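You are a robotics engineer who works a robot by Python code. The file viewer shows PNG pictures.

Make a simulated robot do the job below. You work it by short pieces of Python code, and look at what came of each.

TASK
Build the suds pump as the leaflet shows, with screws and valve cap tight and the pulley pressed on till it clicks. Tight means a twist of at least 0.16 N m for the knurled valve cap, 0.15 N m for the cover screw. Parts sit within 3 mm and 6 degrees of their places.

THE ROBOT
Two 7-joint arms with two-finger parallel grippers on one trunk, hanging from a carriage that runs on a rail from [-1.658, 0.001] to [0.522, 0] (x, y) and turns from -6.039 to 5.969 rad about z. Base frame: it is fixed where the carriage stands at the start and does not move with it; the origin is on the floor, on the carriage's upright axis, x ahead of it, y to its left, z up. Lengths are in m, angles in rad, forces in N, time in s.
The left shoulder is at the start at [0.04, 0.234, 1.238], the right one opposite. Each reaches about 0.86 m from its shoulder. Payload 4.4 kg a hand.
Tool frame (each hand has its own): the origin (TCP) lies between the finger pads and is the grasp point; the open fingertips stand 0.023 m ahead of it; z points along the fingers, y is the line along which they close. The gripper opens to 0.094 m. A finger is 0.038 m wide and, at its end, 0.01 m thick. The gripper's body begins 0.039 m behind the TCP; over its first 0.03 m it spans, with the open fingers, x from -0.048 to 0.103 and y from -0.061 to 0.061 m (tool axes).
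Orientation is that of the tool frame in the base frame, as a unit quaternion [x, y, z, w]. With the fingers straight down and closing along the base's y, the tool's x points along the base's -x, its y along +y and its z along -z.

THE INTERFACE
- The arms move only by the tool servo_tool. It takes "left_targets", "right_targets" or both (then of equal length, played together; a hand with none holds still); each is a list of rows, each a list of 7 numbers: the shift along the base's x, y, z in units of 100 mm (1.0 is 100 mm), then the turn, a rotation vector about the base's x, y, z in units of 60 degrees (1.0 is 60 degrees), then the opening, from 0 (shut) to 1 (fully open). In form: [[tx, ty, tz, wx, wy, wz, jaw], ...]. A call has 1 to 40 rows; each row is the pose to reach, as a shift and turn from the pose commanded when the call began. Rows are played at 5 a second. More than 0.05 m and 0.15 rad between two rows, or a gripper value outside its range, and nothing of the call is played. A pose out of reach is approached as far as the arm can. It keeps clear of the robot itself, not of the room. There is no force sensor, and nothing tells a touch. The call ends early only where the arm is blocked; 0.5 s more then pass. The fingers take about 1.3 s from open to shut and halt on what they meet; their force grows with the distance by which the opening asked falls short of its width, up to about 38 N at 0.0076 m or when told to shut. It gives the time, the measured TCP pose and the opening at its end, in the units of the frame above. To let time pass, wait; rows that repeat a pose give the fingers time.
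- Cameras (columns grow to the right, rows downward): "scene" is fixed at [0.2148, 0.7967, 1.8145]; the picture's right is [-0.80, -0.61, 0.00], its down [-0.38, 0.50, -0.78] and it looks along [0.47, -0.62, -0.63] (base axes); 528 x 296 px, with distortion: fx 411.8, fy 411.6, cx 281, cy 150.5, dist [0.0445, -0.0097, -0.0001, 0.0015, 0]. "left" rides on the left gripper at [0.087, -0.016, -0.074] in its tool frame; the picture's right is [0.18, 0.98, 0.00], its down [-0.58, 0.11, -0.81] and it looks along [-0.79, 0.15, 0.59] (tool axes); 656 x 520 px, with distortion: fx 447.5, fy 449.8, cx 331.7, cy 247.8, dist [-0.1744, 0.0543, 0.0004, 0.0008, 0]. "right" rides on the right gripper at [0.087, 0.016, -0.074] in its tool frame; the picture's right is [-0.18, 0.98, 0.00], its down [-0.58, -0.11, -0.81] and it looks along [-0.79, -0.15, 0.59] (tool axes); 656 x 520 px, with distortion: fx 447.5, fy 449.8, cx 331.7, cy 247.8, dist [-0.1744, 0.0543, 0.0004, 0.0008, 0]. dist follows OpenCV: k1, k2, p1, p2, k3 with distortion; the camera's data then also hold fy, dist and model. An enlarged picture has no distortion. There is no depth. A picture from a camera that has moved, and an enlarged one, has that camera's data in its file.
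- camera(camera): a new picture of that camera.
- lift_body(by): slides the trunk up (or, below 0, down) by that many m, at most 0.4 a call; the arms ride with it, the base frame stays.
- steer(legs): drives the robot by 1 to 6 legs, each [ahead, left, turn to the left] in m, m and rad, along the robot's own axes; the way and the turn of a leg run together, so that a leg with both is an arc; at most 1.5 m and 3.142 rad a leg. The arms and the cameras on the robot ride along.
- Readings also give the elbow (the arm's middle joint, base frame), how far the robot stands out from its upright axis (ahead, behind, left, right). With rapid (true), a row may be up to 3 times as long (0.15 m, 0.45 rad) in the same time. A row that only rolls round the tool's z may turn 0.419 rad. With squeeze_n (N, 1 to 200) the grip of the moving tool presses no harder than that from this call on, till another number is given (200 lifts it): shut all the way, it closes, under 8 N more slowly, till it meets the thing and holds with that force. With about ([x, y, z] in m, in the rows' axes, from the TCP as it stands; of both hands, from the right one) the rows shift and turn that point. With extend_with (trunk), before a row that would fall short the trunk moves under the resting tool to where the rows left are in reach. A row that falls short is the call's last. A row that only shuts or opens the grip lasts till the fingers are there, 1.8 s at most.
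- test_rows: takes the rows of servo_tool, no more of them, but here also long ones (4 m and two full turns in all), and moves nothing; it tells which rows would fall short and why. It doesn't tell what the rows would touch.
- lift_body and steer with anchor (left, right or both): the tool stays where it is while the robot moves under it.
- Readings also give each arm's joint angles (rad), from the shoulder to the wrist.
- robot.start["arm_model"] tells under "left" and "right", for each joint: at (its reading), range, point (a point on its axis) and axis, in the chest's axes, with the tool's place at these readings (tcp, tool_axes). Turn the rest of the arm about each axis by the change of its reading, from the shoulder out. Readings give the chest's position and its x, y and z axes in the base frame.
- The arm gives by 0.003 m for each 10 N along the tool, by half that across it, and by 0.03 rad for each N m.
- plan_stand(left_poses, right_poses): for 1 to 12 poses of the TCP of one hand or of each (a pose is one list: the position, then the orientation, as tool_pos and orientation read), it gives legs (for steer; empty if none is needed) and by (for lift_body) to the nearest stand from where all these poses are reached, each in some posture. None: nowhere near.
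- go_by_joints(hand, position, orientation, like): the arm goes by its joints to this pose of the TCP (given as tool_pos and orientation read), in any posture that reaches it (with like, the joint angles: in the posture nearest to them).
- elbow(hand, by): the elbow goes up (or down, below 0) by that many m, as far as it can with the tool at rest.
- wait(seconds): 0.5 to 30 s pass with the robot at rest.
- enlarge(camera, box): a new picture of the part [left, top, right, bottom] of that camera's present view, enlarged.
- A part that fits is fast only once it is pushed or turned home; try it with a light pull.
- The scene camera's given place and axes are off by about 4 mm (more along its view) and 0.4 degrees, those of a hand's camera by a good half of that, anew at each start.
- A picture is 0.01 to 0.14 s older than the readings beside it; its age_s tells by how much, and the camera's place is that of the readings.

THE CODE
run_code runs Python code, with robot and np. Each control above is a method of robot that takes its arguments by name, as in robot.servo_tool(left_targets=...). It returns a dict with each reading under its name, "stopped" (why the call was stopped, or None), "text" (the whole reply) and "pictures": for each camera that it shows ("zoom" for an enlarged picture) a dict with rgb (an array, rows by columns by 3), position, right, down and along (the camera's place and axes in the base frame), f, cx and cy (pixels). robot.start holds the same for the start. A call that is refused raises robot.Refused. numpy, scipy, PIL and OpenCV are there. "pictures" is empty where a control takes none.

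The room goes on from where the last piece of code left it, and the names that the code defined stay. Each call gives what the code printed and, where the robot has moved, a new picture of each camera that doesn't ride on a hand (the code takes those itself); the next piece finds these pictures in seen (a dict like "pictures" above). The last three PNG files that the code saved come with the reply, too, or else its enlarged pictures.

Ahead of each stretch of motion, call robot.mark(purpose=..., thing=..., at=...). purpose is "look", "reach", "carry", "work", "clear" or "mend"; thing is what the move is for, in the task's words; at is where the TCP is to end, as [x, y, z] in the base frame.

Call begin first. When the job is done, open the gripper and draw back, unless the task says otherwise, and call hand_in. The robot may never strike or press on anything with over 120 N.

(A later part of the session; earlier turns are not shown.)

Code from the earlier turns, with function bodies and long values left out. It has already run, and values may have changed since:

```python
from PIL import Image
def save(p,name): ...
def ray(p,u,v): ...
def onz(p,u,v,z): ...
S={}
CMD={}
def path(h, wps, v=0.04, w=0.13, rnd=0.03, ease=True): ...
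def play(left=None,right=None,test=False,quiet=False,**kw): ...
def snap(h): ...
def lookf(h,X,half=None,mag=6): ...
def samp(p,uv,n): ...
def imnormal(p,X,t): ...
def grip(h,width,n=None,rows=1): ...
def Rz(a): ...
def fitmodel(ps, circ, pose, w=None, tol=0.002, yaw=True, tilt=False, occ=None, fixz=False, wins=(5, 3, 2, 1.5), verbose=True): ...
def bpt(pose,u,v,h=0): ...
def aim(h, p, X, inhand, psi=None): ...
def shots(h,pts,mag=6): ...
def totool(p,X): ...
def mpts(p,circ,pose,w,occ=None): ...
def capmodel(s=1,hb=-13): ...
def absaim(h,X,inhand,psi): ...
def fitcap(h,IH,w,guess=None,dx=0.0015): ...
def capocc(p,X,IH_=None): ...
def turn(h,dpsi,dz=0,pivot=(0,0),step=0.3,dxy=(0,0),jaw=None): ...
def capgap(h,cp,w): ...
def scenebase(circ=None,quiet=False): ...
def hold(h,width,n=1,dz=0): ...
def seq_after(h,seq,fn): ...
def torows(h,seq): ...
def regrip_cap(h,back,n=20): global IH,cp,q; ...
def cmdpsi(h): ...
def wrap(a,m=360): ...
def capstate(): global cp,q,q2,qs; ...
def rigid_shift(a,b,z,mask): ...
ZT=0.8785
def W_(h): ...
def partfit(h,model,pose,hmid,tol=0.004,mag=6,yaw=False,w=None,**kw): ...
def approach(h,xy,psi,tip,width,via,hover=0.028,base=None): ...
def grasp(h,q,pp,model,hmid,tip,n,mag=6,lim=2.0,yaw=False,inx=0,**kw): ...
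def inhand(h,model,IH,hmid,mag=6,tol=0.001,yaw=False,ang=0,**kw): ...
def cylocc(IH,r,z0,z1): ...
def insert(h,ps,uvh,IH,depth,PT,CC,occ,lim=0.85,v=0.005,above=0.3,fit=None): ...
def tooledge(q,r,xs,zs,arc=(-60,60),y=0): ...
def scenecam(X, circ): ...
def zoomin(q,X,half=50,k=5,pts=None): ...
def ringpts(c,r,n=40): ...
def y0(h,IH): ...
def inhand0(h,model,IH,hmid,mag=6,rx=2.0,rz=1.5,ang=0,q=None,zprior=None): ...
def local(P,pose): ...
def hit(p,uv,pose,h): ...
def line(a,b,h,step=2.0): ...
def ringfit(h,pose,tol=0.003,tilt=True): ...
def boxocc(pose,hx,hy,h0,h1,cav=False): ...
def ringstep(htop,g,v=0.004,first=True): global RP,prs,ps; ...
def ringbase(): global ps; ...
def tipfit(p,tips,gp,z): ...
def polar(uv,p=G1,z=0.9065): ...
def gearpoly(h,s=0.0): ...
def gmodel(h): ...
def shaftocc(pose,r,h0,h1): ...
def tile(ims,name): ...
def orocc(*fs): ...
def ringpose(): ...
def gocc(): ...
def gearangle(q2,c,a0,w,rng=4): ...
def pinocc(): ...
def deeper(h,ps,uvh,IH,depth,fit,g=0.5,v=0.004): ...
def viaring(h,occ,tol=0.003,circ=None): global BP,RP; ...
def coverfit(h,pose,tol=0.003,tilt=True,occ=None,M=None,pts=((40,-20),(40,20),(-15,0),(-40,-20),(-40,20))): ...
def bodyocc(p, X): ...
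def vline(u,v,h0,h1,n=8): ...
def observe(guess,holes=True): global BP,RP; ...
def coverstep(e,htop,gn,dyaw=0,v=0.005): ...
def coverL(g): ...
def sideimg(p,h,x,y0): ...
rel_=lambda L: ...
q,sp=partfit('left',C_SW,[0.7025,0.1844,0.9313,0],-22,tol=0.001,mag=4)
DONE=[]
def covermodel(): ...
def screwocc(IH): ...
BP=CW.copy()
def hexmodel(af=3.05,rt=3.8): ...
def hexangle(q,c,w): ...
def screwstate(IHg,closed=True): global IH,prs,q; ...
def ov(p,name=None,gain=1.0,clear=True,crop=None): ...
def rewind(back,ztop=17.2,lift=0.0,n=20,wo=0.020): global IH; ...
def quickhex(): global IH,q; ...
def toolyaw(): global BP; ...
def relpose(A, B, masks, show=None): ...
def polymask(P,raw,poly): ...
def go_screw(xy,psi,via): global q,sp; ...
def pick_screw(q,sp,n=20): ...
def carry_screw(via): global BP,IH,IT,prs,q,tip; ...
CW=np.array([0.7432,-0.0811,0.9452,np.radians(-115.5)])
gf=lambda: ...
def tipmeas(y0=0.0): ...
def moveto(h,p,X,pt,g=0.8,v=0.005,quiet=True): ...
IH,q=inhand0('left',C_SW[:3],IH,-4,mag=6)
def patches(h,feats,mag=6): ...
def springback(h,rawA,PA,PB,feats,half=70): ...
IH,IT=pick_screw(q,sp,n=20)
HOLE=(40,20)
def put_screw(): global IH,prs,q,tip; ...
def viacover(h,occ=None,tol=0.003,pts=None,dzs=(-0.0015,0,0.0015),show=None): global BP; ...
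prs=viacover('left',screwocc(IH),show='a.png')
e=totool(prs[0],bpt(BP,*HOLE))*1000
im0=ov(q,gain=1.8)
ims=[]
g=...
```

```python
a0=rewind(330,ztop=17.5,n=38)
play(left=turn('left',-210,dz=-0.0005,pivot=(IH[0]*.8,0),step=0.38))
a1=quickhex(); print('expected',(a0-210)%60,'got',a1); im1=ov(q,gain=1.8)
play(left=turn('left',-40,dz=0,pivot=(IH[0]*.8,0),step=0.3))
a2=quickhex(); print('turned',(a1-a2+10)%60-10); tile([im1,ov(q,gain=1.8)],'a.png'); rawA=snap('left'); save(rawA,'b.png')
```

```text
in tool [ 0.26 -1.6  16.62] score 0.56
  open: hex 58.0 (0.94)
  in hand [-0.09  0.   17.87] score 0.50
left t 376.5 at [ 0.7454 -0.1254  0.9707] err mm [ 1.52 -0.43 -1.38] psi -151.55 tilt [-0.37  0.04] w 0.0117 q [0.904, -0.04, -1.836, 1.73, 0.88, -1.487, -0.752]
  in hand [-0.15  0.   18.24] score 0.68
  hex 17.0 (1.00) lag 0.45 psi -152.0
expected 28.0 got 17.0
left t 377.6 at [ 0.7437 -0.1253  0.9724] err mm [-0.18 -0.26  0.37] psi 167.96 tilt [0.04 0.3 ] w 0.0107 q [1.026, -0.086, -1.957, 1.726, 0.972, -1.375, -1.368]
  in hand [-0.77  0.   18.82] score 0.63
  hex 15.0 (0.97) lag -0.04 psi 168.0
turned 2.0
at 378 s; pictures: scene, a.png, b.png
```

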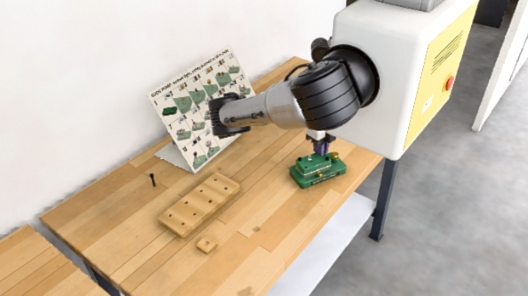

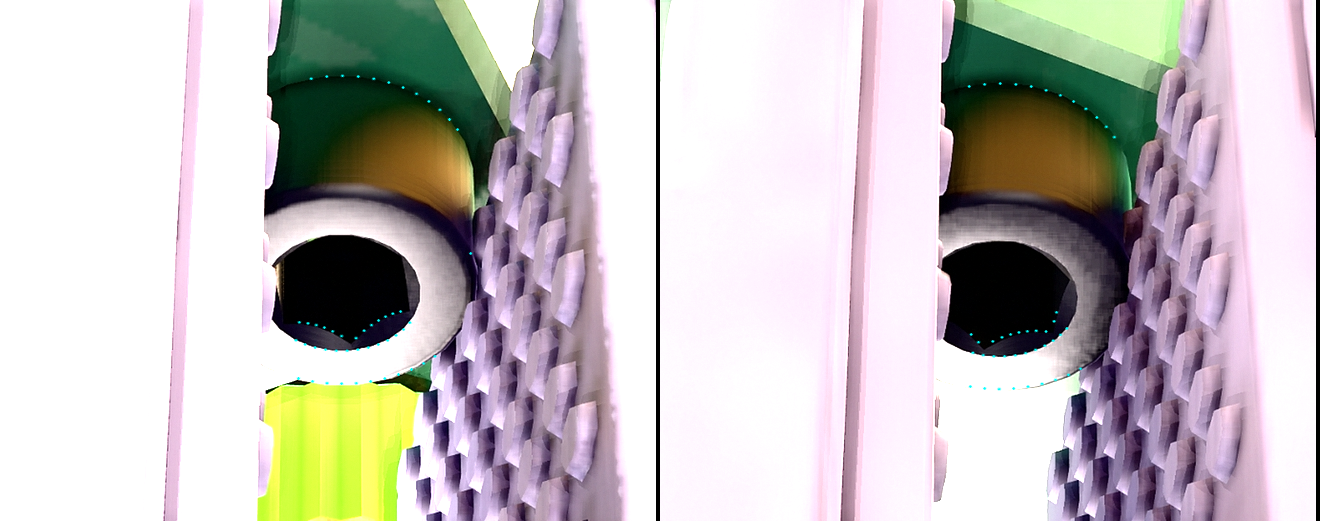

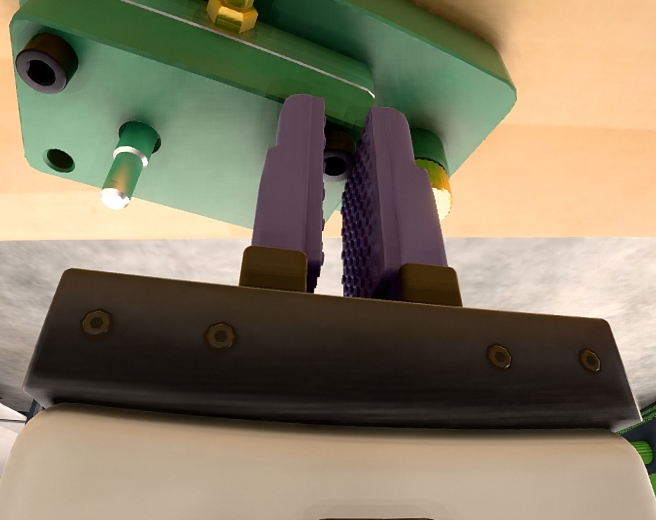

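```python
feats=[(42,70,0.953),(60,160,0.9452),(115,198,0.971),(512,95,0.893),(232,15,0.902),(28,160,0.9452),(372,92,0.923)]
PA=patches('left',feats)
robot.mark(purpose='clear',thing='cover screw',at=[float(x) for x in CMD['left'][0]+[0,0,0.04]])
grip('left',0.018); DONE.append(HOLE)
PB=patches('left',feats); springback('left',rawA,PA,PB,feats)
P0=CMD['left'][0].copy(); xy=(1.124,0.274)
for ps_ in (-40,0,40):
    tg=absaim('left',[xy[0],xy[1],ZT],[0,0,23+46],ps_)
    sq=path('left',[(P0+[0,0,0.04],-192,0.02),(np.array([0.9,0.08,1.02]),-100,None),(tg+[0,0,0.045],ps_,0.026),(tg,ps_,0.026)],v=0.045,w=0.14); print(len(sq)); play(left=sq,test=True)
print(S['text'] if 'text' in S else S)
```

```text
left t 378.3 at [ 0.7436 -0.1254  0.9725] err mm [-0.28 -0.31  0.38] psi 167.93 tilt [0.04 0.3 ] w 0.0174 q [1.026, -0.086, -1.957, 1.726, 0.972, -1.375, -1.368]
    42 70 [-0.9 10.9] 0.98
    60 160 [6.3 8.7] 0.99
    115 198 [1.4 5.8] 0.99
    512 95 [  5.3 -10.8] 0.99
    232 15 [-5.9  2. ] 0.98
    28 160 [7.3 8.8] 0.99
    372 92 [-0. -4.] 0.99
hand turned deg [ 0.    0.08 -0.54] +- [0.02 0.03 0.02] shift [-0.12 -0.05  0.01] res 2.26 => 0.32 N m
23
every row is in reach
28
every row is in reach
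33
every row is in reach
{'stopped': None, 'clock': 378.3, 'left_tool_pos': [0.7428, -0.1246, 0.9726], 'left_orientation': [0.995, -0.105, -0.001, -0.002], 'left_gripper_width': 0.0174, 'left_joint angles': [1.026, -0.086, -1.957, 1.726, 0.972, -1.375, -1.368], 'left_elbow': [0.8457, 0.1721, 1.2157], 'right_tool_pos': [0.9291, -0.3955, 0.992], 'right_orientation': [-0.002, 1.0, -0.001, 0.0], 'right_gripper_width': 0.0369, 'right_joint angles': [0.635, 1.079, -1.107, 1.733, 1.093, -1.265, 0.625], 'right_elbow': [0.6627, -0.5537, 1.266], 'trunk travel left (down, up)': [-0.555, 0.215], 'robot x, y, heading': [0.4952, 0.0001, 0.0], 'stands out': [0.489, 0.094, 0.296, 0.629], 'chest position': [0.4956, -0.001, 1.418], 'chest axes': [[1.0, -0.0014, 0.0], [0.0014, 1.0, 0.0], [0.0, 0.0, 1.0]], 'arm_model': {'left': {'at': [1.37951, 0.5894, -1.04912, 1.83661, 1.51774, -2.0101, 1.19346], 'range': [[-1.15192, 2.96706], [-0.40143, 2.56563], [-2.56563, 2.56563], [0.03491, 2.51327], [-2.86234, 2.86234], [-2.00713, 2.00713], [-3.00197, 3.00197]], 'point': [[0.04, 0.1614, 0.0], [0.04, 0.2344, 0.0], [0.1317, 0.2968, -0.0177], [0.3634, 0.42, -0.0467], [0.4274, 0.3432, -0.0039], [0.5013, 0.157, 0.0902], [0.5013, 0.157, 0.0352]], 'axis': [[0.0, -1.0, 0.0], [0.1901, 0.0, 0.9818], [-0.8161, -0.5559, 0.158], [0.1072, -0.4143, -0.9038], [-0.3336, 0.8414, -0.4252], [-0.9296, -0.3686, 0.0], [0.0001, -0.0001, 1.0]], 'slides': [False, False, False, False, False, False, False], 'tcp': [0.5013, 0.157, -0.0718], 'tool_axes': [[-1.0, -0.0001, 0.0001], [-0.0001, 1.0, 0.0001], [-0.0001, 0.0001, -1.0]]}, 'right': {'at': [1.32558, 0.85382, -0.95836, 1.69873, 1.45229, -2.0101, 0.76829], 'range': [[-1.15192, 2.96706], [-0.40143, 2.56563], [-2.56563, 2.56563], [0.03491, 2.51327], [-2.86234, 2.86234], [-2.00713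, 2.00713], [-3.00197, 3.00197]], 'point': [[0.04, -0.1614, 0.0], [0.04, -0.2343, 0.0], [0.1116, -0.319, -0.0179], [0.3018, -0.4998, -0.047], [0.3923, -0.4555, -0.006], [0.5363, -0.3161, 0.088], [0.5363, -0.3162, 0.033]], 'axis': [[0.0, -1.0, 0.0], [-0.2428, 0.0, -0.9701], [0.6375, -0.7537, -0.1596], [-0.2217, -0.3778, 0.899], [0.6505, 0.6295, 0.425], [0.6952, -0.7188, 0.0008], [0.0003, -0.0008, -1.0]], 'slides': [False, False, False, False, False, False, False], 'tcp': [0.5363, -0.3163, -0.074], 'tool_axes': [[-1.0, -0.0003, -0.0003], [-0.0003, 1.0, -0.0008], [0.0003, -0.0008, -1.0]]}}, "right joints allow a turn about the tool's z of": [2.443, -3.665], "left joints allow a turn about the tool's z of": [1.92, -4.363]}
at 378 s; pictures: scene, a.png
```

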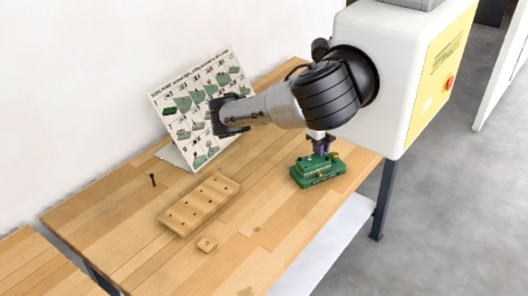

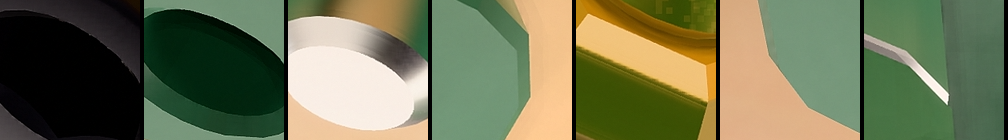

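```python
p=robot.enlarge(camera='scene',box=[130,40,300,200])['pictures']['zoom']; p=dict(p); save(p,'a.png'); print(p['rgb'].shape); PZ=p
```

```text
(296, 528, 3)
at 378 s; pictures: a.png
```

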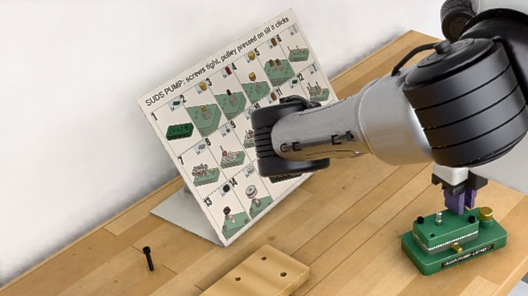

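```python
off=np.array([-0.0074,0.002,0])
BL=onz(PZ,225,246,ZT)+off; B2=onz(PZ,315,171,ZT)+off; BK=onz(PZ,150,212,ZT)+off; print(BL,B2,BK)
d=(B2-BL)/np.linalg.norm(B2-BL); o,r=ray(PZ,136,99); t=((BL-off-o)@d)/(r@d); print('top-left',o+r*t+off)
d2=np.cross(BK-BL,[0,0,1]); d2/=np.linalg.norm(d2); t=((BL-off-o)@d2)/(r@d2); print('top-left',o+r*t+off)
print(onz(PZ,151,269,ZT)+off, onz(PZ,146,249,ZT+0.0515)+off)
```

```text
[1.0649 0.1544 0.8785] [ 1.0861 -0.1171  0.8785] [1.2509 0.1738 0.8785]
top-left [1.2189 0.1664 1.138 ]
top-left [1.2132 0.1699 1.1418]
[1.1244 0.2751 0.8785] [1.1199 0.277  0.93  ]
at 378 s; pictures: none, as the robot has not moved
```

```python
P0=CMD['left'][0].copy(); xy=(1.123,0.2755)
via=[(P0+[0,0,0.04],-192,0.02),(np.array([0.88,0.11,1.025]),-110,0.026),(np.array([1.04,0.26,1.015]),-45,0.026)]
go_screw(xy,-20,via); ov(q,'a.png',gain=1.8); print(S['left_elbow'],S['chest position'])
```

```text
every row is in reach
left t 384.0 at [1.1241 0.2745 0.9754] err mm [ 2.54 -1.58 -0.82] psi -19.83 tilt [-0.3  -0.15] w 0.0256 q [1.018, 0.49, -1.314, 0.946, 1.189, -1.279, 0.105]
fit [1124.69  269.65  930.81] yaw -0.00 res 0.17 n 90
  in tool [-2.35 -4.2  44.58] score 0.68
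[0.8292, 0.3819, 1.2428] [0.4956, -0.001, 1.4182]
at 384 s; pictures: scene, a.png
```

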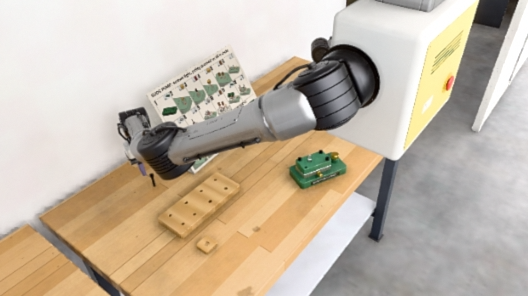

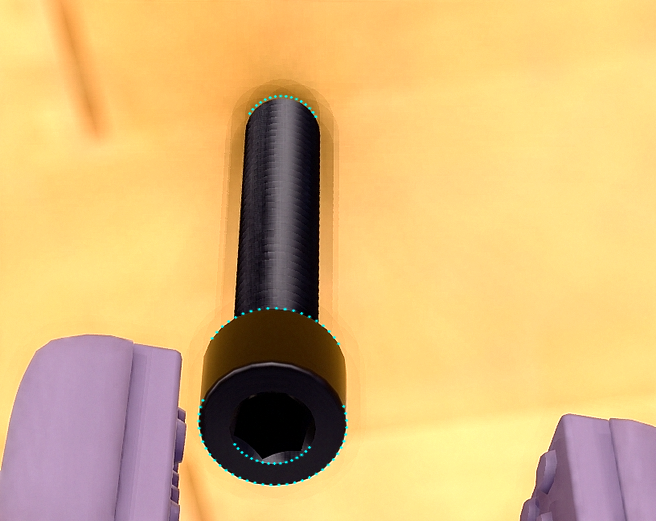

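```python
IH,IT=pick_screw(q,sp,n=20); print(tipmeas()[0])
```

```text
fit [1123.88  269.56  930.64] yaw -0.00 res 0.22 n 89
  in tool [-1.56  0.03 17.03] score 0.78
left t 386.8 at [1.1224 0.2701 0.9477] err mm [ 0.17 -1.22 -0.75] psi -19.88 tilt [0.  0.1] w 0.0117 q [0.988, 0.442, -1.314, 0.855, 1.171, -1.229, 0.072]
  in hand [-1.87  0.   17.21] score 0.64
  in hand [-1.91  0.   17.29] score 0.65
[-1.8746 -0.0063 68.7111]
at 387 s; pictures: scene, a.png
```

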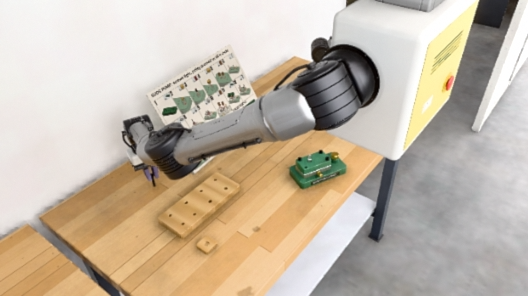

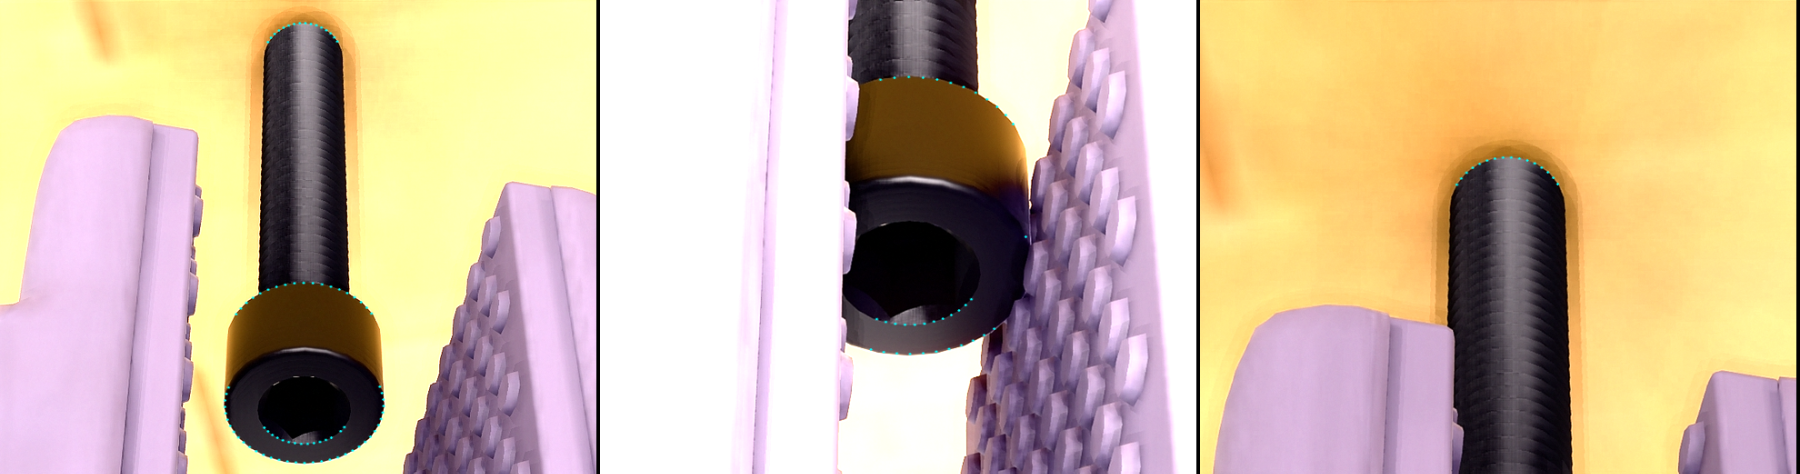

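```python
HOLE=(-40,-20); PSI0=53; P0=CMD['left'][0].copy()
via=[(P0+[0,0,0.03],-20,None),(np.array([1.04,0.255,1.025]),-10,None),(np.array([0.78,0.015,1.04]),45,None)]
e=carry_screw(via); tip,qq=tipmeas(); print(tip, totool(prs[0],bpt(BP,*HOLE))*1000-tip); ov(qq,'a.png',gain=1.8)
```

```text
every row is in reach
left t 390.5 at [ 0.7383 -0.0373  1.0178] err mm [-1.55  0.03 -0.79] psi 53.00 tilt [-0.08  0.13] w 0.0117 q [0.607, 0.211, -1.477, 2.065, 0.654, -1.854, 2.594]
  in hand [-1.87  0.   17.21] score 0.59
  in hand [-1.77  0.   17.01] score 0.68
fit [741.57 -80.48 944.27] yaw -115.12 res 0.28 n 471
[-0.5516 -1.0022  4.8487]
[-1.899   0.07   68.7111] [-0.5448 -1.0722  4.8487]
at 390 s; pictures: scene, a.png
```

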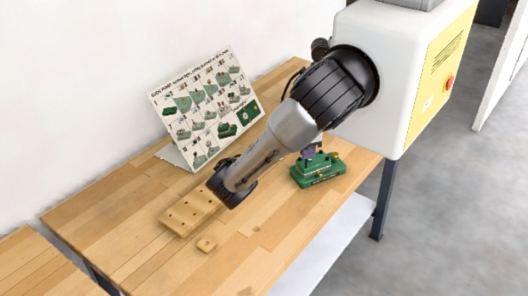

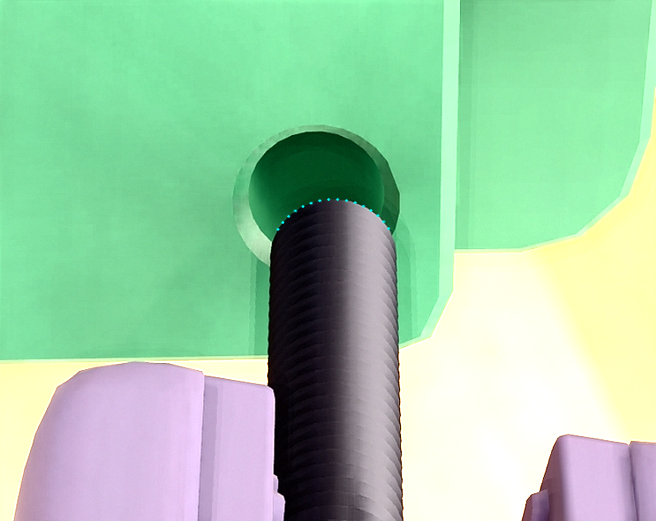

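```python
put_screw(); save(snap('left'),'b.png')
```

```text
fit [744.46 -80.63 943.75] yaw -114.76 res 0.37 n 425
mouth [-0.4198 -0.1286  0.3648]
left t 392.8 at [ 0.7416 -0.0381  0.982 ] err mm [ 0.55 -0.85 -1.66] psi 52.85 tilt [-0.04  0.19] w 0.0114 q [0.588, 0.225, -1.513, 1.986, 0.614, -1.761, 2.56]
  in hand [-1.48  0.   16.77] score 0.59
fit [743.7  -81.11 944.68] yaw -115.17 res 0.48 n 213
[-1.8713  0.1276 37.3643] depth 30.906779716007314
left t 393.8 at [ 0.7415 -0.037   0.9746] err mm [0.36 0.06 0.99] psi 52.82 tilt [-0.02  0.07] w 0.0121 q [0.581, 0.227, -1.518, 1.97, 0.602, -1.744, 2.552]
fit [743.8  -80.52 944.28] yaw -115.01 res 0.35 n 185
  inserted, error [ -0.08  -0.21 -37.95] wanted -41
  in hand [-1.82  0.   17.21] score 0.59
fit [743.81 -80.52 944.26] yaw -114.98 res 0.48 n 186
  gap 5.12 (on axis 5.42) off [-0.29 -0.13] hex 16.0 (0.83) in tool 23.2 lag -0.18
at 394 s; pictures: scene, a.png, b.png
```

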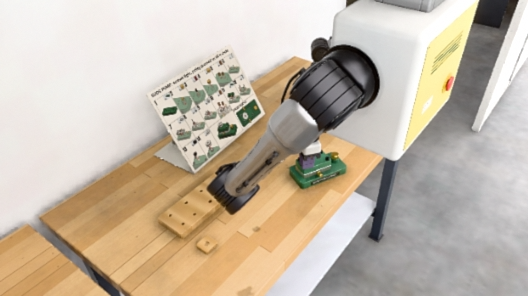

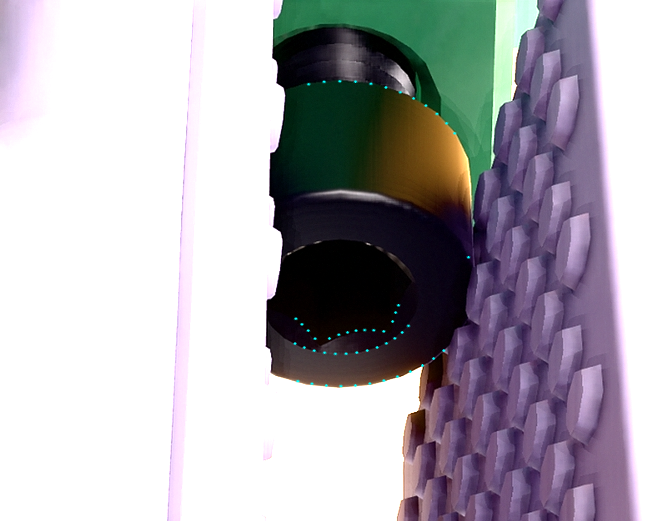

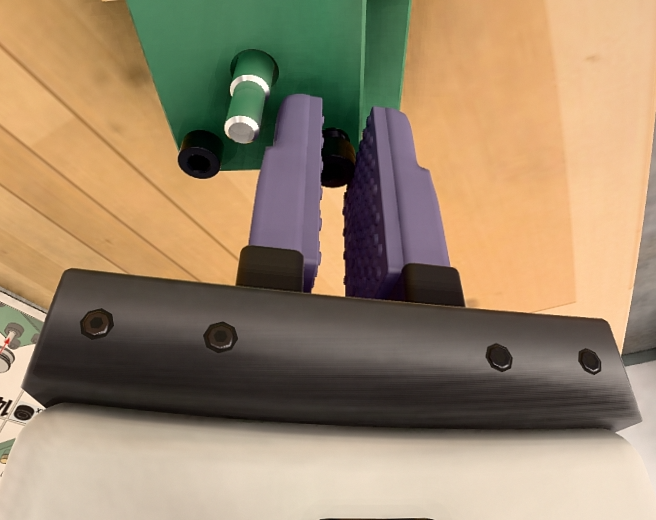

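```python
robot.mark(purpose='work',thing='cover screw',at=[float(x) for x in bpt(CW,*HOLE,25)])
play(left=turn('left',-248,dz=-0.0005,pivot=(IH[0]*.9,0),step=0.38),squeeze_n=20)
g,a=screwstate(IH); im1=ov(q,gain=1.8); save(snap('left'),'b.png'); tile([im1],'a.png')
```

```text
left t 396.8 at [ 0.7439 -0.0369  0.9743] err mm [ 0.17 -0.72  1.2 ] psi 164.65 tilt [0.09 0.33] w 0.0115 q [1.318, -0.03, -2.274, 1.958, 1.014, -1.073, -1.18]
  in hand [-1.58  0.   15.76] score 0.66
fit [741.79 -81.56 945.35] yaw -115.82 res 0.33 n 556
  gap 5.20 (on axis 4.06) off [-0.93  0.84] hex 11.5 (0.99) in tool 26.8 lag -0.35
at 397 s; pictures: scene, b.png, a.png
```

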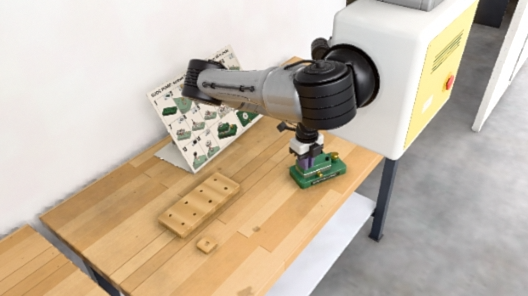

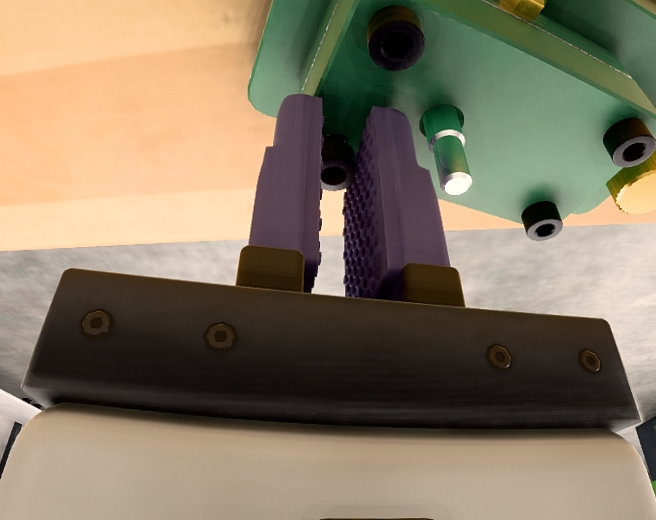

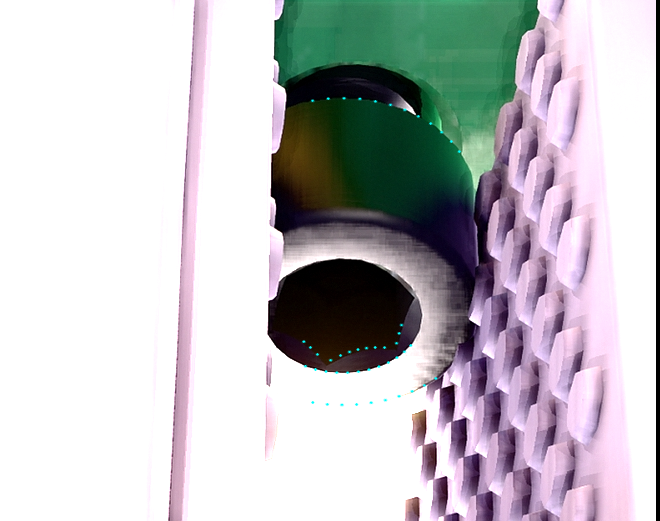

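```python
ims=[]
for back,zt in ((237,17.3),(325,17.5)):
    rewind(back,ztop=zt,lift=0.008,wo=0.019)
    assert abs(IH[0])<1.3
    play(left=turn('left',-325,dz=-0.00113,pivot=(IH[0]*.8,0),step=0.38))
    g,a=screwstate(IH); ims.append(ov(q,gain=1.8))
tile(ims,'a.png')
```

```text
in tool [-0.13  0.04 15.16] score 0.72
  open: hex 13.0 (0.91)
  in hand [ 0.81  0.   17.24] score 0.65
left t 406.0 at [ 0.742  -0.0351  0.9747] err mm [-0.2   0.42  0.38] psi 76.86 tilt [0.07 0.46] w 0.0118 q [1.415, -0.12, -2.374, 1.965, 1.045, -0.949, -2.616]
  in hand [ 0.9  0.  17. ] score 0.54
fit [742.37 -81.12 946.76] yaw -115.22 res 0.33 n 220
  gap 2.96 (on axis 3.53) off [-0.68  0.2 ] hex 47.5 (0.82) in tool 30.6 lag -0.14
  in tool [-0.79  0.98 16.46] score 0.69
  open: hex 49.5 (0.88)
  in hand [-0.08  0.   17.06] score 0.62
left t 415.9 at [ 0.7418 -0.0366  0.9731] err mm [-0.18 -1.12 -1.1 ] psi 76.98 tilt [ 0.17 -0.02] w 0.0117 q [1.384, -0.089, -2.344, 1.965, 1.028, -0.988, -2.641]
  in hand [-0.33  0.   17.04] score 0.56
fit [743.01 -81.88 946.58] yaw -114.66 res 0.30 n 206
  gap 1.47 (on axis 2.38) off [-0.95  0.03] hex 33.5 (0.78) in tool 16.5 lag -0.02
at 416 s; pictures: scene, a.png
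```

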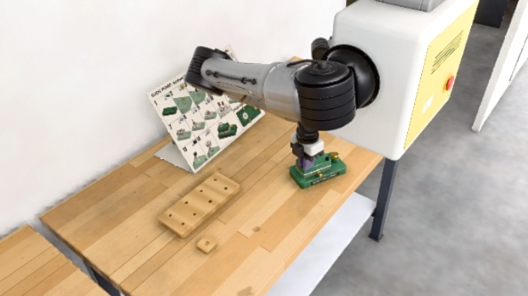

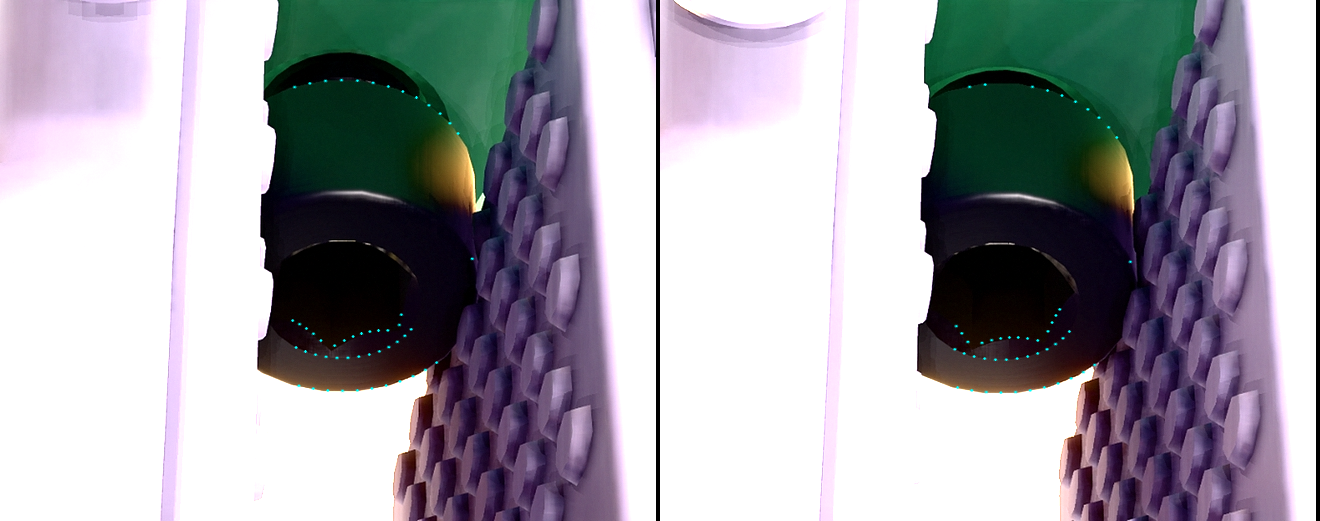

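```python
rewind(325,ztop=17.7,lift=0.008,wo=0.019); assert abs(IH[0])<1.3
play(left=turn('left',-325,dz=-0.00113,pivot=(IH[0]*.8,0),step=0.38))
g,a=screwstate(IH); im0=ov(q,gain=1.8)
a0=rewind(325,ztop=17.7,lift=0.008,wo=0.019,n=38); assert abs(IH[0])<1.3
play(left=turn('left',-290,dz=-0.0008,pivot=(IH[0]*.8,0),step=0.38))
a1=quickhex(); print('expected',(a0-290)%60,'got',a1); im1=ov(q,gain=1.8)
play(left=turn('left',-40,dz=0,pivot=(IH[0]*.8,0),step=0.3))
a2=quickhex(); print('turned',(a1-a2+10)%60-10); tile([im0,im1,ov(q,gain=1.8)],'a.png'); rawA=snap('left'); save(rawA,'b.png')
```

```text
in tool [ 0.18  0.74 18.42] score 0.67
  open: hex 35.5 (0.71)
  in hand [ 0.14  0.   17.93] score 0.63
left t 426.4 at [ 0.7419 -0.0356  0.9725] err mm [ 0.22 -0.65 -0.6 ] psi 76.88 tilt [-0.07 -0.07] w 0.012 q [1.4, -0.103, -2.358, 1.967, 1.033, -0.965, -2.628]
  in hand [ 0.05  0.   18.31] score 0.52
fit [742.8  -81.22 945.73] yaw -114.76 res 0.29 n 192
  gap 0.45 (on axis 1.34) off [-0.93  0.04] hex 9.0 (0.85) in tool 52.1 lag -0.12
  in tool [ 1.2  -0.87 16.95] score 0.67
  open: hex 8.5 (0.78)
  in hand [ 1.06  0.   17.27] score 0.61
left t 436.2 at [ 0.7426 -0.0347  0.9707] err mm [ 2.1   0.95 -1.58] psi 112.20 tilt [-0.04  0.23] w 0.012 q [1.311, -0.024, -2.272, 1.963, 1.007, -1.08, -2.096]
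  in hand [ 1.13  0.   17.28] score 0.61
  hex 1.0 (0.77) lag 0.20 psi 112.0
expected 18.5 got 1.0
left t 437.4 at [ 0.7419 -0.036   0.9724] err mm [ 0.8  -0.35  0.11] psi 72.36 tilt [0.21 0.24] w 0.0111 q [1.393, -0.101, -2.354, 1.965, 1.031, -0.979, -2.709]
  in hand [ 0.45  0.   18.4 ] score 0.56
  hex 52.5 (0.83) lag 0.36 psi 72.0
turned 8.5
at 437 s; pictures: scene, a.png, b.png
```

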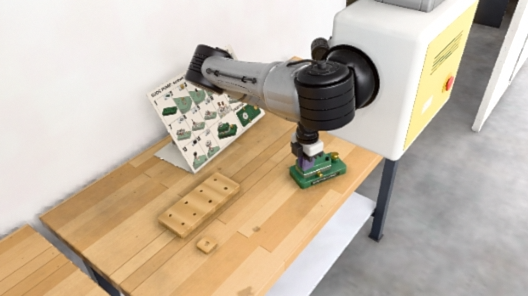

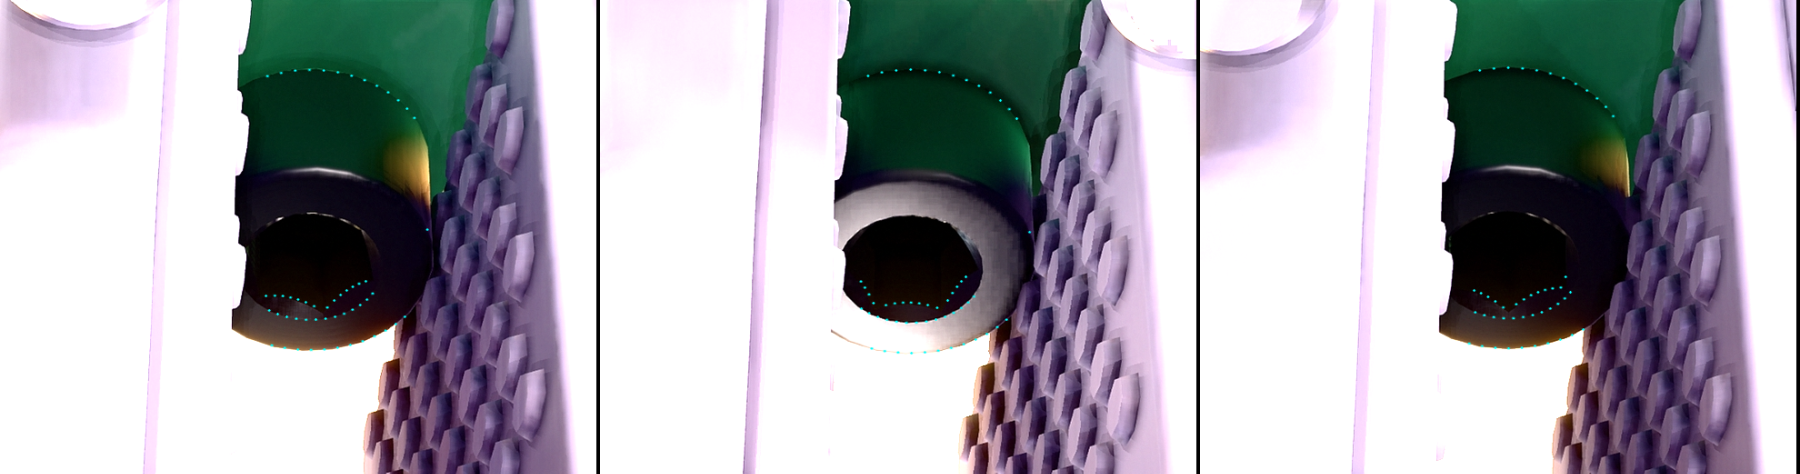

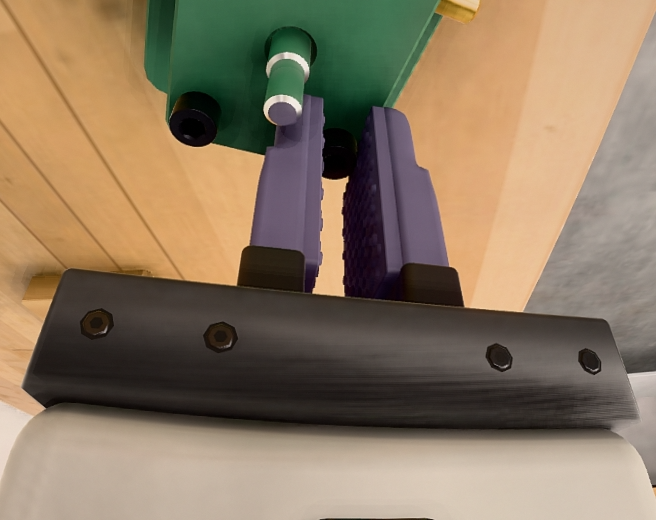

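```python
feats=[(178,135,0.953),(284,110,0.971),(152,85,0.893),(470,14,0.902),(28,300,0.885),(148,272,0.885),(290,35,0.9452)]
PA=patches('left',feats)
robot.mark(purpose='clear',thing='cover screw',at=[float(x) for x in CMD['left'][0]+[0,0,0.04]])
grip('left',0.017); DONE.append(HOLE)
PB=patches('left',feats); springback('left',rawA,PA,PB,feats)
r=snap('right'); save(r,'b.png'); qs=lookf('right',[0.955,-0.405,ZT+0.004],mag=6); save(qs,'c.png'); print(CMD['right'][0],qs['toolP'])
```

```text
left t 438.9 at [ 0.7422 -0.0347  0.9717] err mm [ 1.06  0.96 -0.62] psi 72.08 tilt [-0.07  0.13] w 0.0171 q [1.393, -0.098, -2.356, 1.967, 1.03, -0.972, -2.714]
    178 135 [-11.9   5.9] 0.99
    284 110 [-27.   -4.9] 0.98
    152 85 [-5.4 12.3] 0.98
    470 14 [-19.3 -13.5] 0.97
    28 300 [25.5 17.7] 0.97
    148 272 [18.2 13.7] 0.49
    290 35 [-23.1  -1.2] 0.99
hand turned deg [-0.07  0.26 -0.81] +- [0.02 0.01 0.01] shift [-0.54  0.09  0.47] res 2.32 => 0.47 N m
[ 0.93  -0.395  0.99 ] [ 0.93   -0.394   0.9893]
at 439 s; pictures: scene, a.png, b.png, c.png
```

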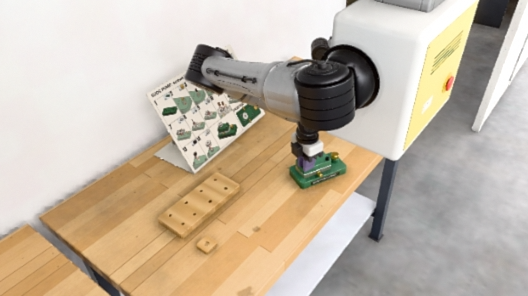

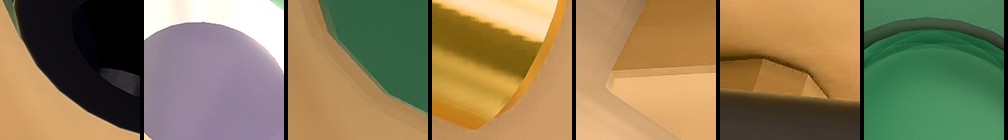

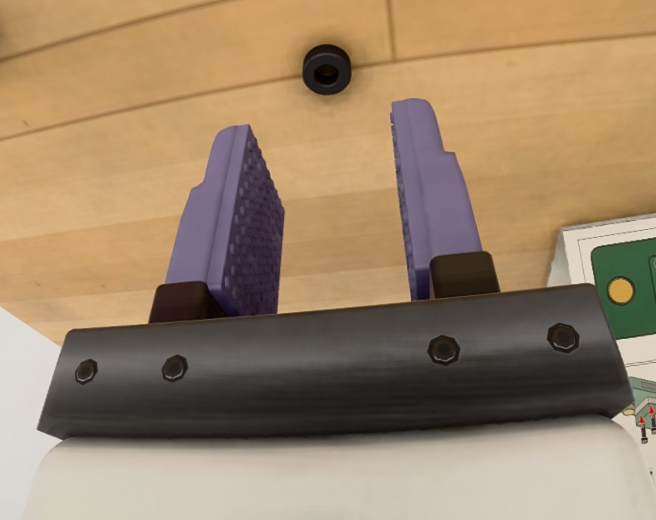

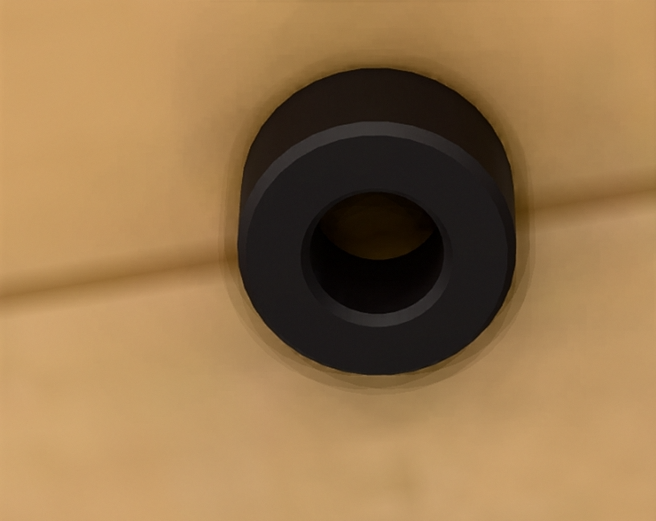

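```python
q=qs; q['rgb0']=q['rgb'].copy(); q['rgb']=np.clip(255*(q['rgb0']/255.)**0.55,0,255).astype(np.uint8); save(q,'a.png'); q['rgb']=q['rgb0']
def circ3(p,pts,z):
    X=np.array([onz(p,u,v,z) for u,v in pts]); A=np.c_[2*X[:,:2],np.ones(len(X))]; s=np.linalg.lstsq(A,(X[:,:2]**2).sum(1),rcond=None)[0]; return np.round(s[:2]*1000,2),round(np.sqrt(s[2]+s[:2]@s[:2])*1000,2)
print('bottom outer',circ3(q,[(377,68),(300,90),(455,92),(255,135),(498,138)],ZT))
for hh in (0.007,0.008,0.009,0.010):
    print(hh,'top outer',circ3(q,[(377,122),(238,250),(516,245),(377,375)],ZT+hh-0.0007),'inner chamfer',circ3(q,[(302,255),(452,255),(377,327),(377,187)],ZT+hh),'bore',circ3(q,[(311,250),(443,250),(377,314)],ZT+hh-0.0007))
print('bottom inner',circ3(q,[(322,228),(378,260),(434,228)],ZT))
p=robot.enlarge(camera='scene',box=[175,122,250,175])['pictures']['zoom']; Image.fromarray(p['rgb']).resize((1056,592),Image.LANCZOS).save('b.png')
```

```text
bottom outer (array([ 950.49, -399.99]), np.float64(11.06))
0.007 top outer (array([ 951.25, -400.04]), np.float64(11.05)) inner chamfer (array([ 951.2 , -400.03]), np.float64(6.04)) bore (array([ 951.33, -400.06]), np.float64(5.26))
0.008 top outer (array([ 950.63, -399.92]), np.float64(10.99)) inner chamfer (array([ 950.58, -399.91]), np.float64(6.01)) bore (array([ 950.71, -399.94]), np.float64(5.23))
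0.009 top outer (array([ 950.01, -399.79]), np.float64(10.93)) inner chamfer (array([ 949.96, -399.78]), np.float64(5.97)) bore (array([ 950.09, -399.81]), np.float64(5.2))
0.01 top outer (array([ 949.39, -399.67]), np.float64(10.87)) inner chamfer (array([ 949.34, -399.66]), np.float64(5.94)) bore (array([ 949.47, -399.69]), np.float64(5.17))
bottom inner (array([ 950.71, -399.93]), np.float64(5.06))
at 439 s; pictures: a.png, b.png
```

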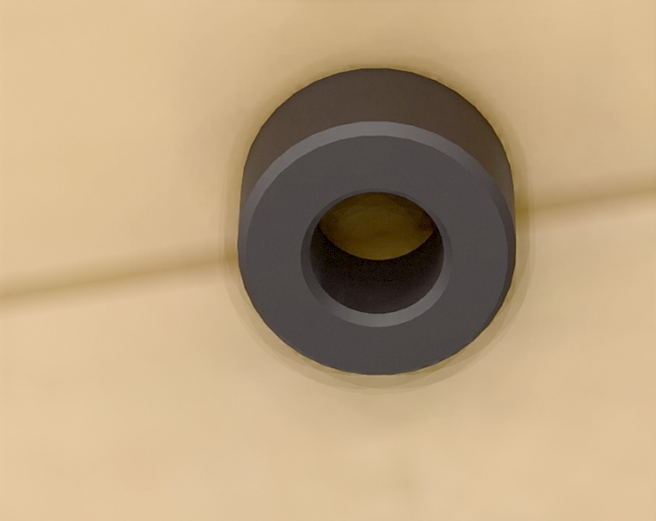

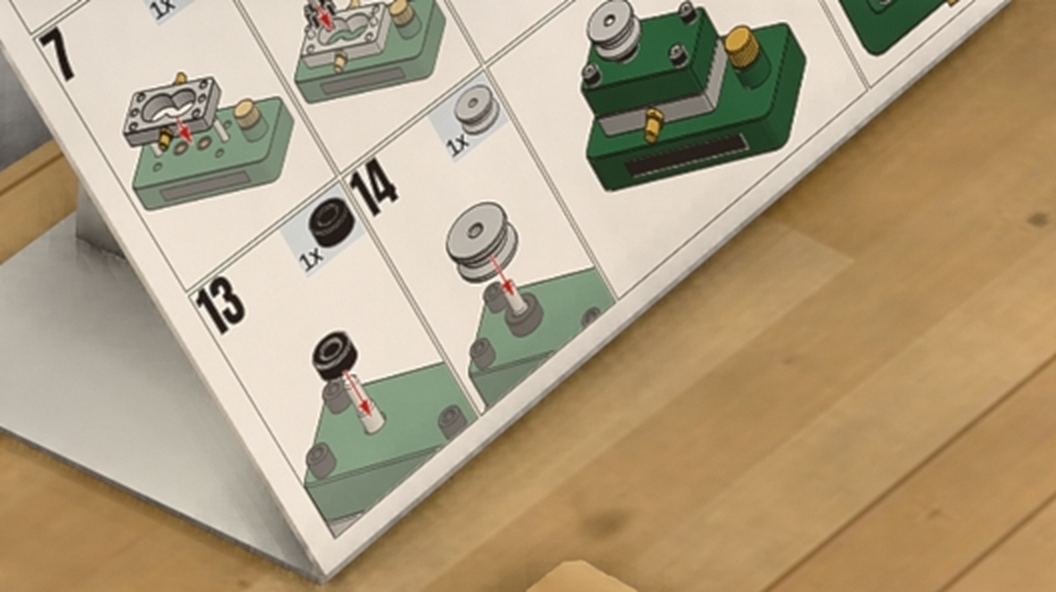

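```python
p=robot.enlarge(camera='scene',box=[160,120,248,169.3])['pictures']['zoom']; im=Image.fromarray(p['rgb']).crop((140,20,400,296)); im.resize((im.width*4,im.height*4),Image.LANCZOS).save('a.png')
import glob,os
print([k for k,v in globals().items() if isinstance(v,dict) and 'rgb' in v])
print(sorted(glob.glob('*.png'),key=os.path.getmtime)[:5], len(glob.glob('*.png')), [f for f in glob.glob('*.png') if not f[0].isdigit()])
```

```text
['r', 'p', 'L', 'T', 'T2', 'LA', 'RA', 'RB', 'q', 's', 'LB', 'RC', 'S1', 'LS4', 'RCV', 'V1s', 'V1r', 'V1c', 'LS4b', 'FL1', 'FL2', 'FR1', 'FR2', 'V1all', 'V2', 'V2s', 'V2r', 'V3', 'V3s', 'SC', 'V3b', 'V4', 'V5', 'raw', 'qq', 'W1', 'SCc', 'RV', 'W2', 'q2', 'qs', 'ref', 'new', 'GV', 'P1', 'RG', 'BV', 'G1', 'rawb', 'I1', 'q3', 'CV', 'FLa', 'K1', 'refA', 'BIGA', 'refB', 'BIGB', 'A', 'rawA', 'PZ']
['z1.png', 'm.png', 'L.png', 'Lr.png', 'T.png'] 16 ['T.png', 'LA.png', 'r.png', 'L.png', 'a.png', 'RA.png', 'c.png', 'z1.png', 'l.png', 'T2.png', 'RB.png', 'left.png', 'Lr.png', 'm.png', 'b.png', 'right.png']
at 439 s; pictures: a.png
```

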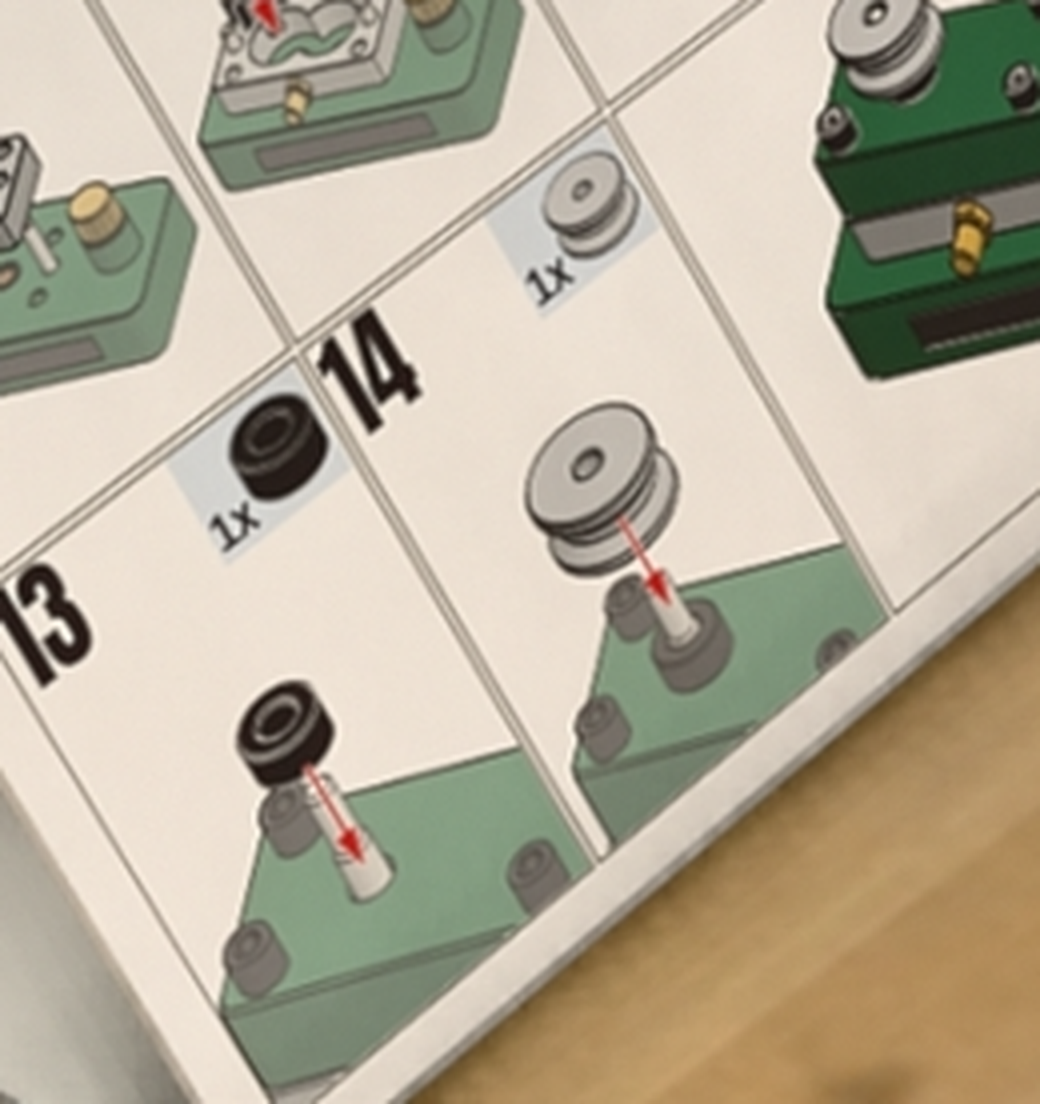

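```python
C_SE=[(0,0,-0.75,10.95,(70,290)),(0,0,-8.1,10.95,(-65,65)),(0,0,0,5.97,(110,250)),(0,0,-0.75,10.95,(-60,60))]
q,pp=partfit('right',C_SE,[0.950,-0.3998,ZT+0.0088,0],-4,tol=0.002,mag=6,fixz=True); ov(q,'b.png',gain=2)
robot.mark(purpose='reach',thing='seal',at=[0.946,-0.400,0.904])
PL=CMD['left'][0].copy(); PSI_S=20
tg=aim('right',q,pp[:3],[-4,0,23+2-8.8],psi=PSI_S)+[0,0,0.022]; print(tg)
L_=path('left',[(PL+[0,0,0.042],None,0.018),(np.array([0.86,0.19,1.06]),None,0.04)])
R_=path('right',[(tg+[0,0,0.018],PSI_S,0.038),(tg,PSI_S,0.038)],v=0.016)
play(left=L_,right=R_,test=True); print(len(L_),len(R_))
```

```text
fit [ 950.07 -399.86  887.3 ] yaw -0.00 res 0.35 n 150
  in tool [-19.9   -5.64 101.99] score 0.58
[ 0.9463 -0.4023  0.9262]
left hand would fall short: row 7, 8, 9 (row 7: joint 3, 7 at its end (1 is at the shoulder); short by 0.011 m and 0.0 rad; another posture of the arm reaches the last pose; with extend_with the robot looks for a place from which the rows are in reach)
9 6
at 439 s; pictures: scene, b.png
```

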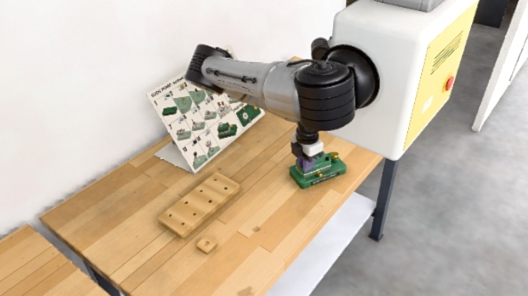

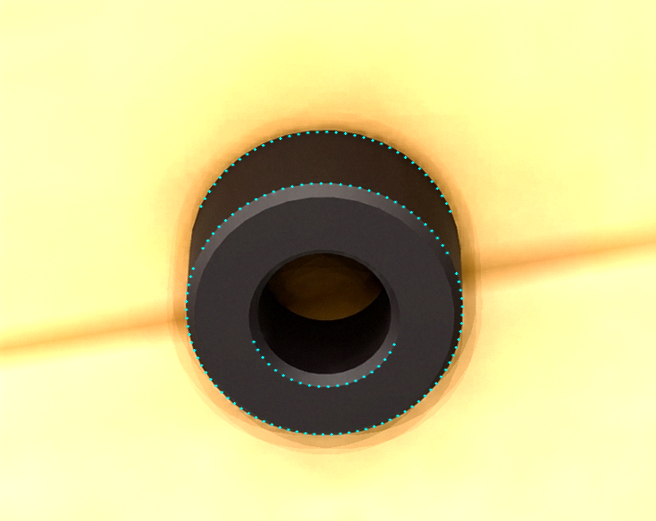

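```python
L_=path('left',[(PL+[0,0,0.042],None,0.018),(np.array([0.87,0.19,1.05]),-228,0.04)])
res=robot.test_rows(left_targets=torows('left',L_))['text']; print(res,len(L_))
assert 'every row' in res
R_=path('right',[(tg+[0,0,0.018],PSI_S,0.038),(tg,PSI_S,0.038)],v=0.011)
play(left=L_,right=R_)
q,pp=partfit('right',C_SE,pp,-4,tol=0.003,mag=5); ov(q,'a.png',gain=2); save(snap('right'),'b.png')
```

```text
every row is in reach 11
left t 441.5 at [0.8719 0.1899 1.0502] err mm [ 1.91 -0.06  0.22] psi 131.86 tilt [-0.11 -0.12] w 0.0403 q [1.52, 0.726, -2.194, 2.122, 1.154, -1.045, -2.457]
right t 441.5 at [ 0.9469 -0.4015  0.926 ] err mm [ 0.65  0.72 -0.26] psi 19.72 tilt [-0.09  0.1 ] w 0.038 q [0.627, 0.967, -1.166, 1.503, 1.077, -1.148, 0.188]
fit [ 949.36 -399.64  888.51] yaw -0.00 res 0.29 n 150
  in tool [-2.96  0.89 37.48] score 0.59
at 442 s; pictures: scene, a.png, b.png
```

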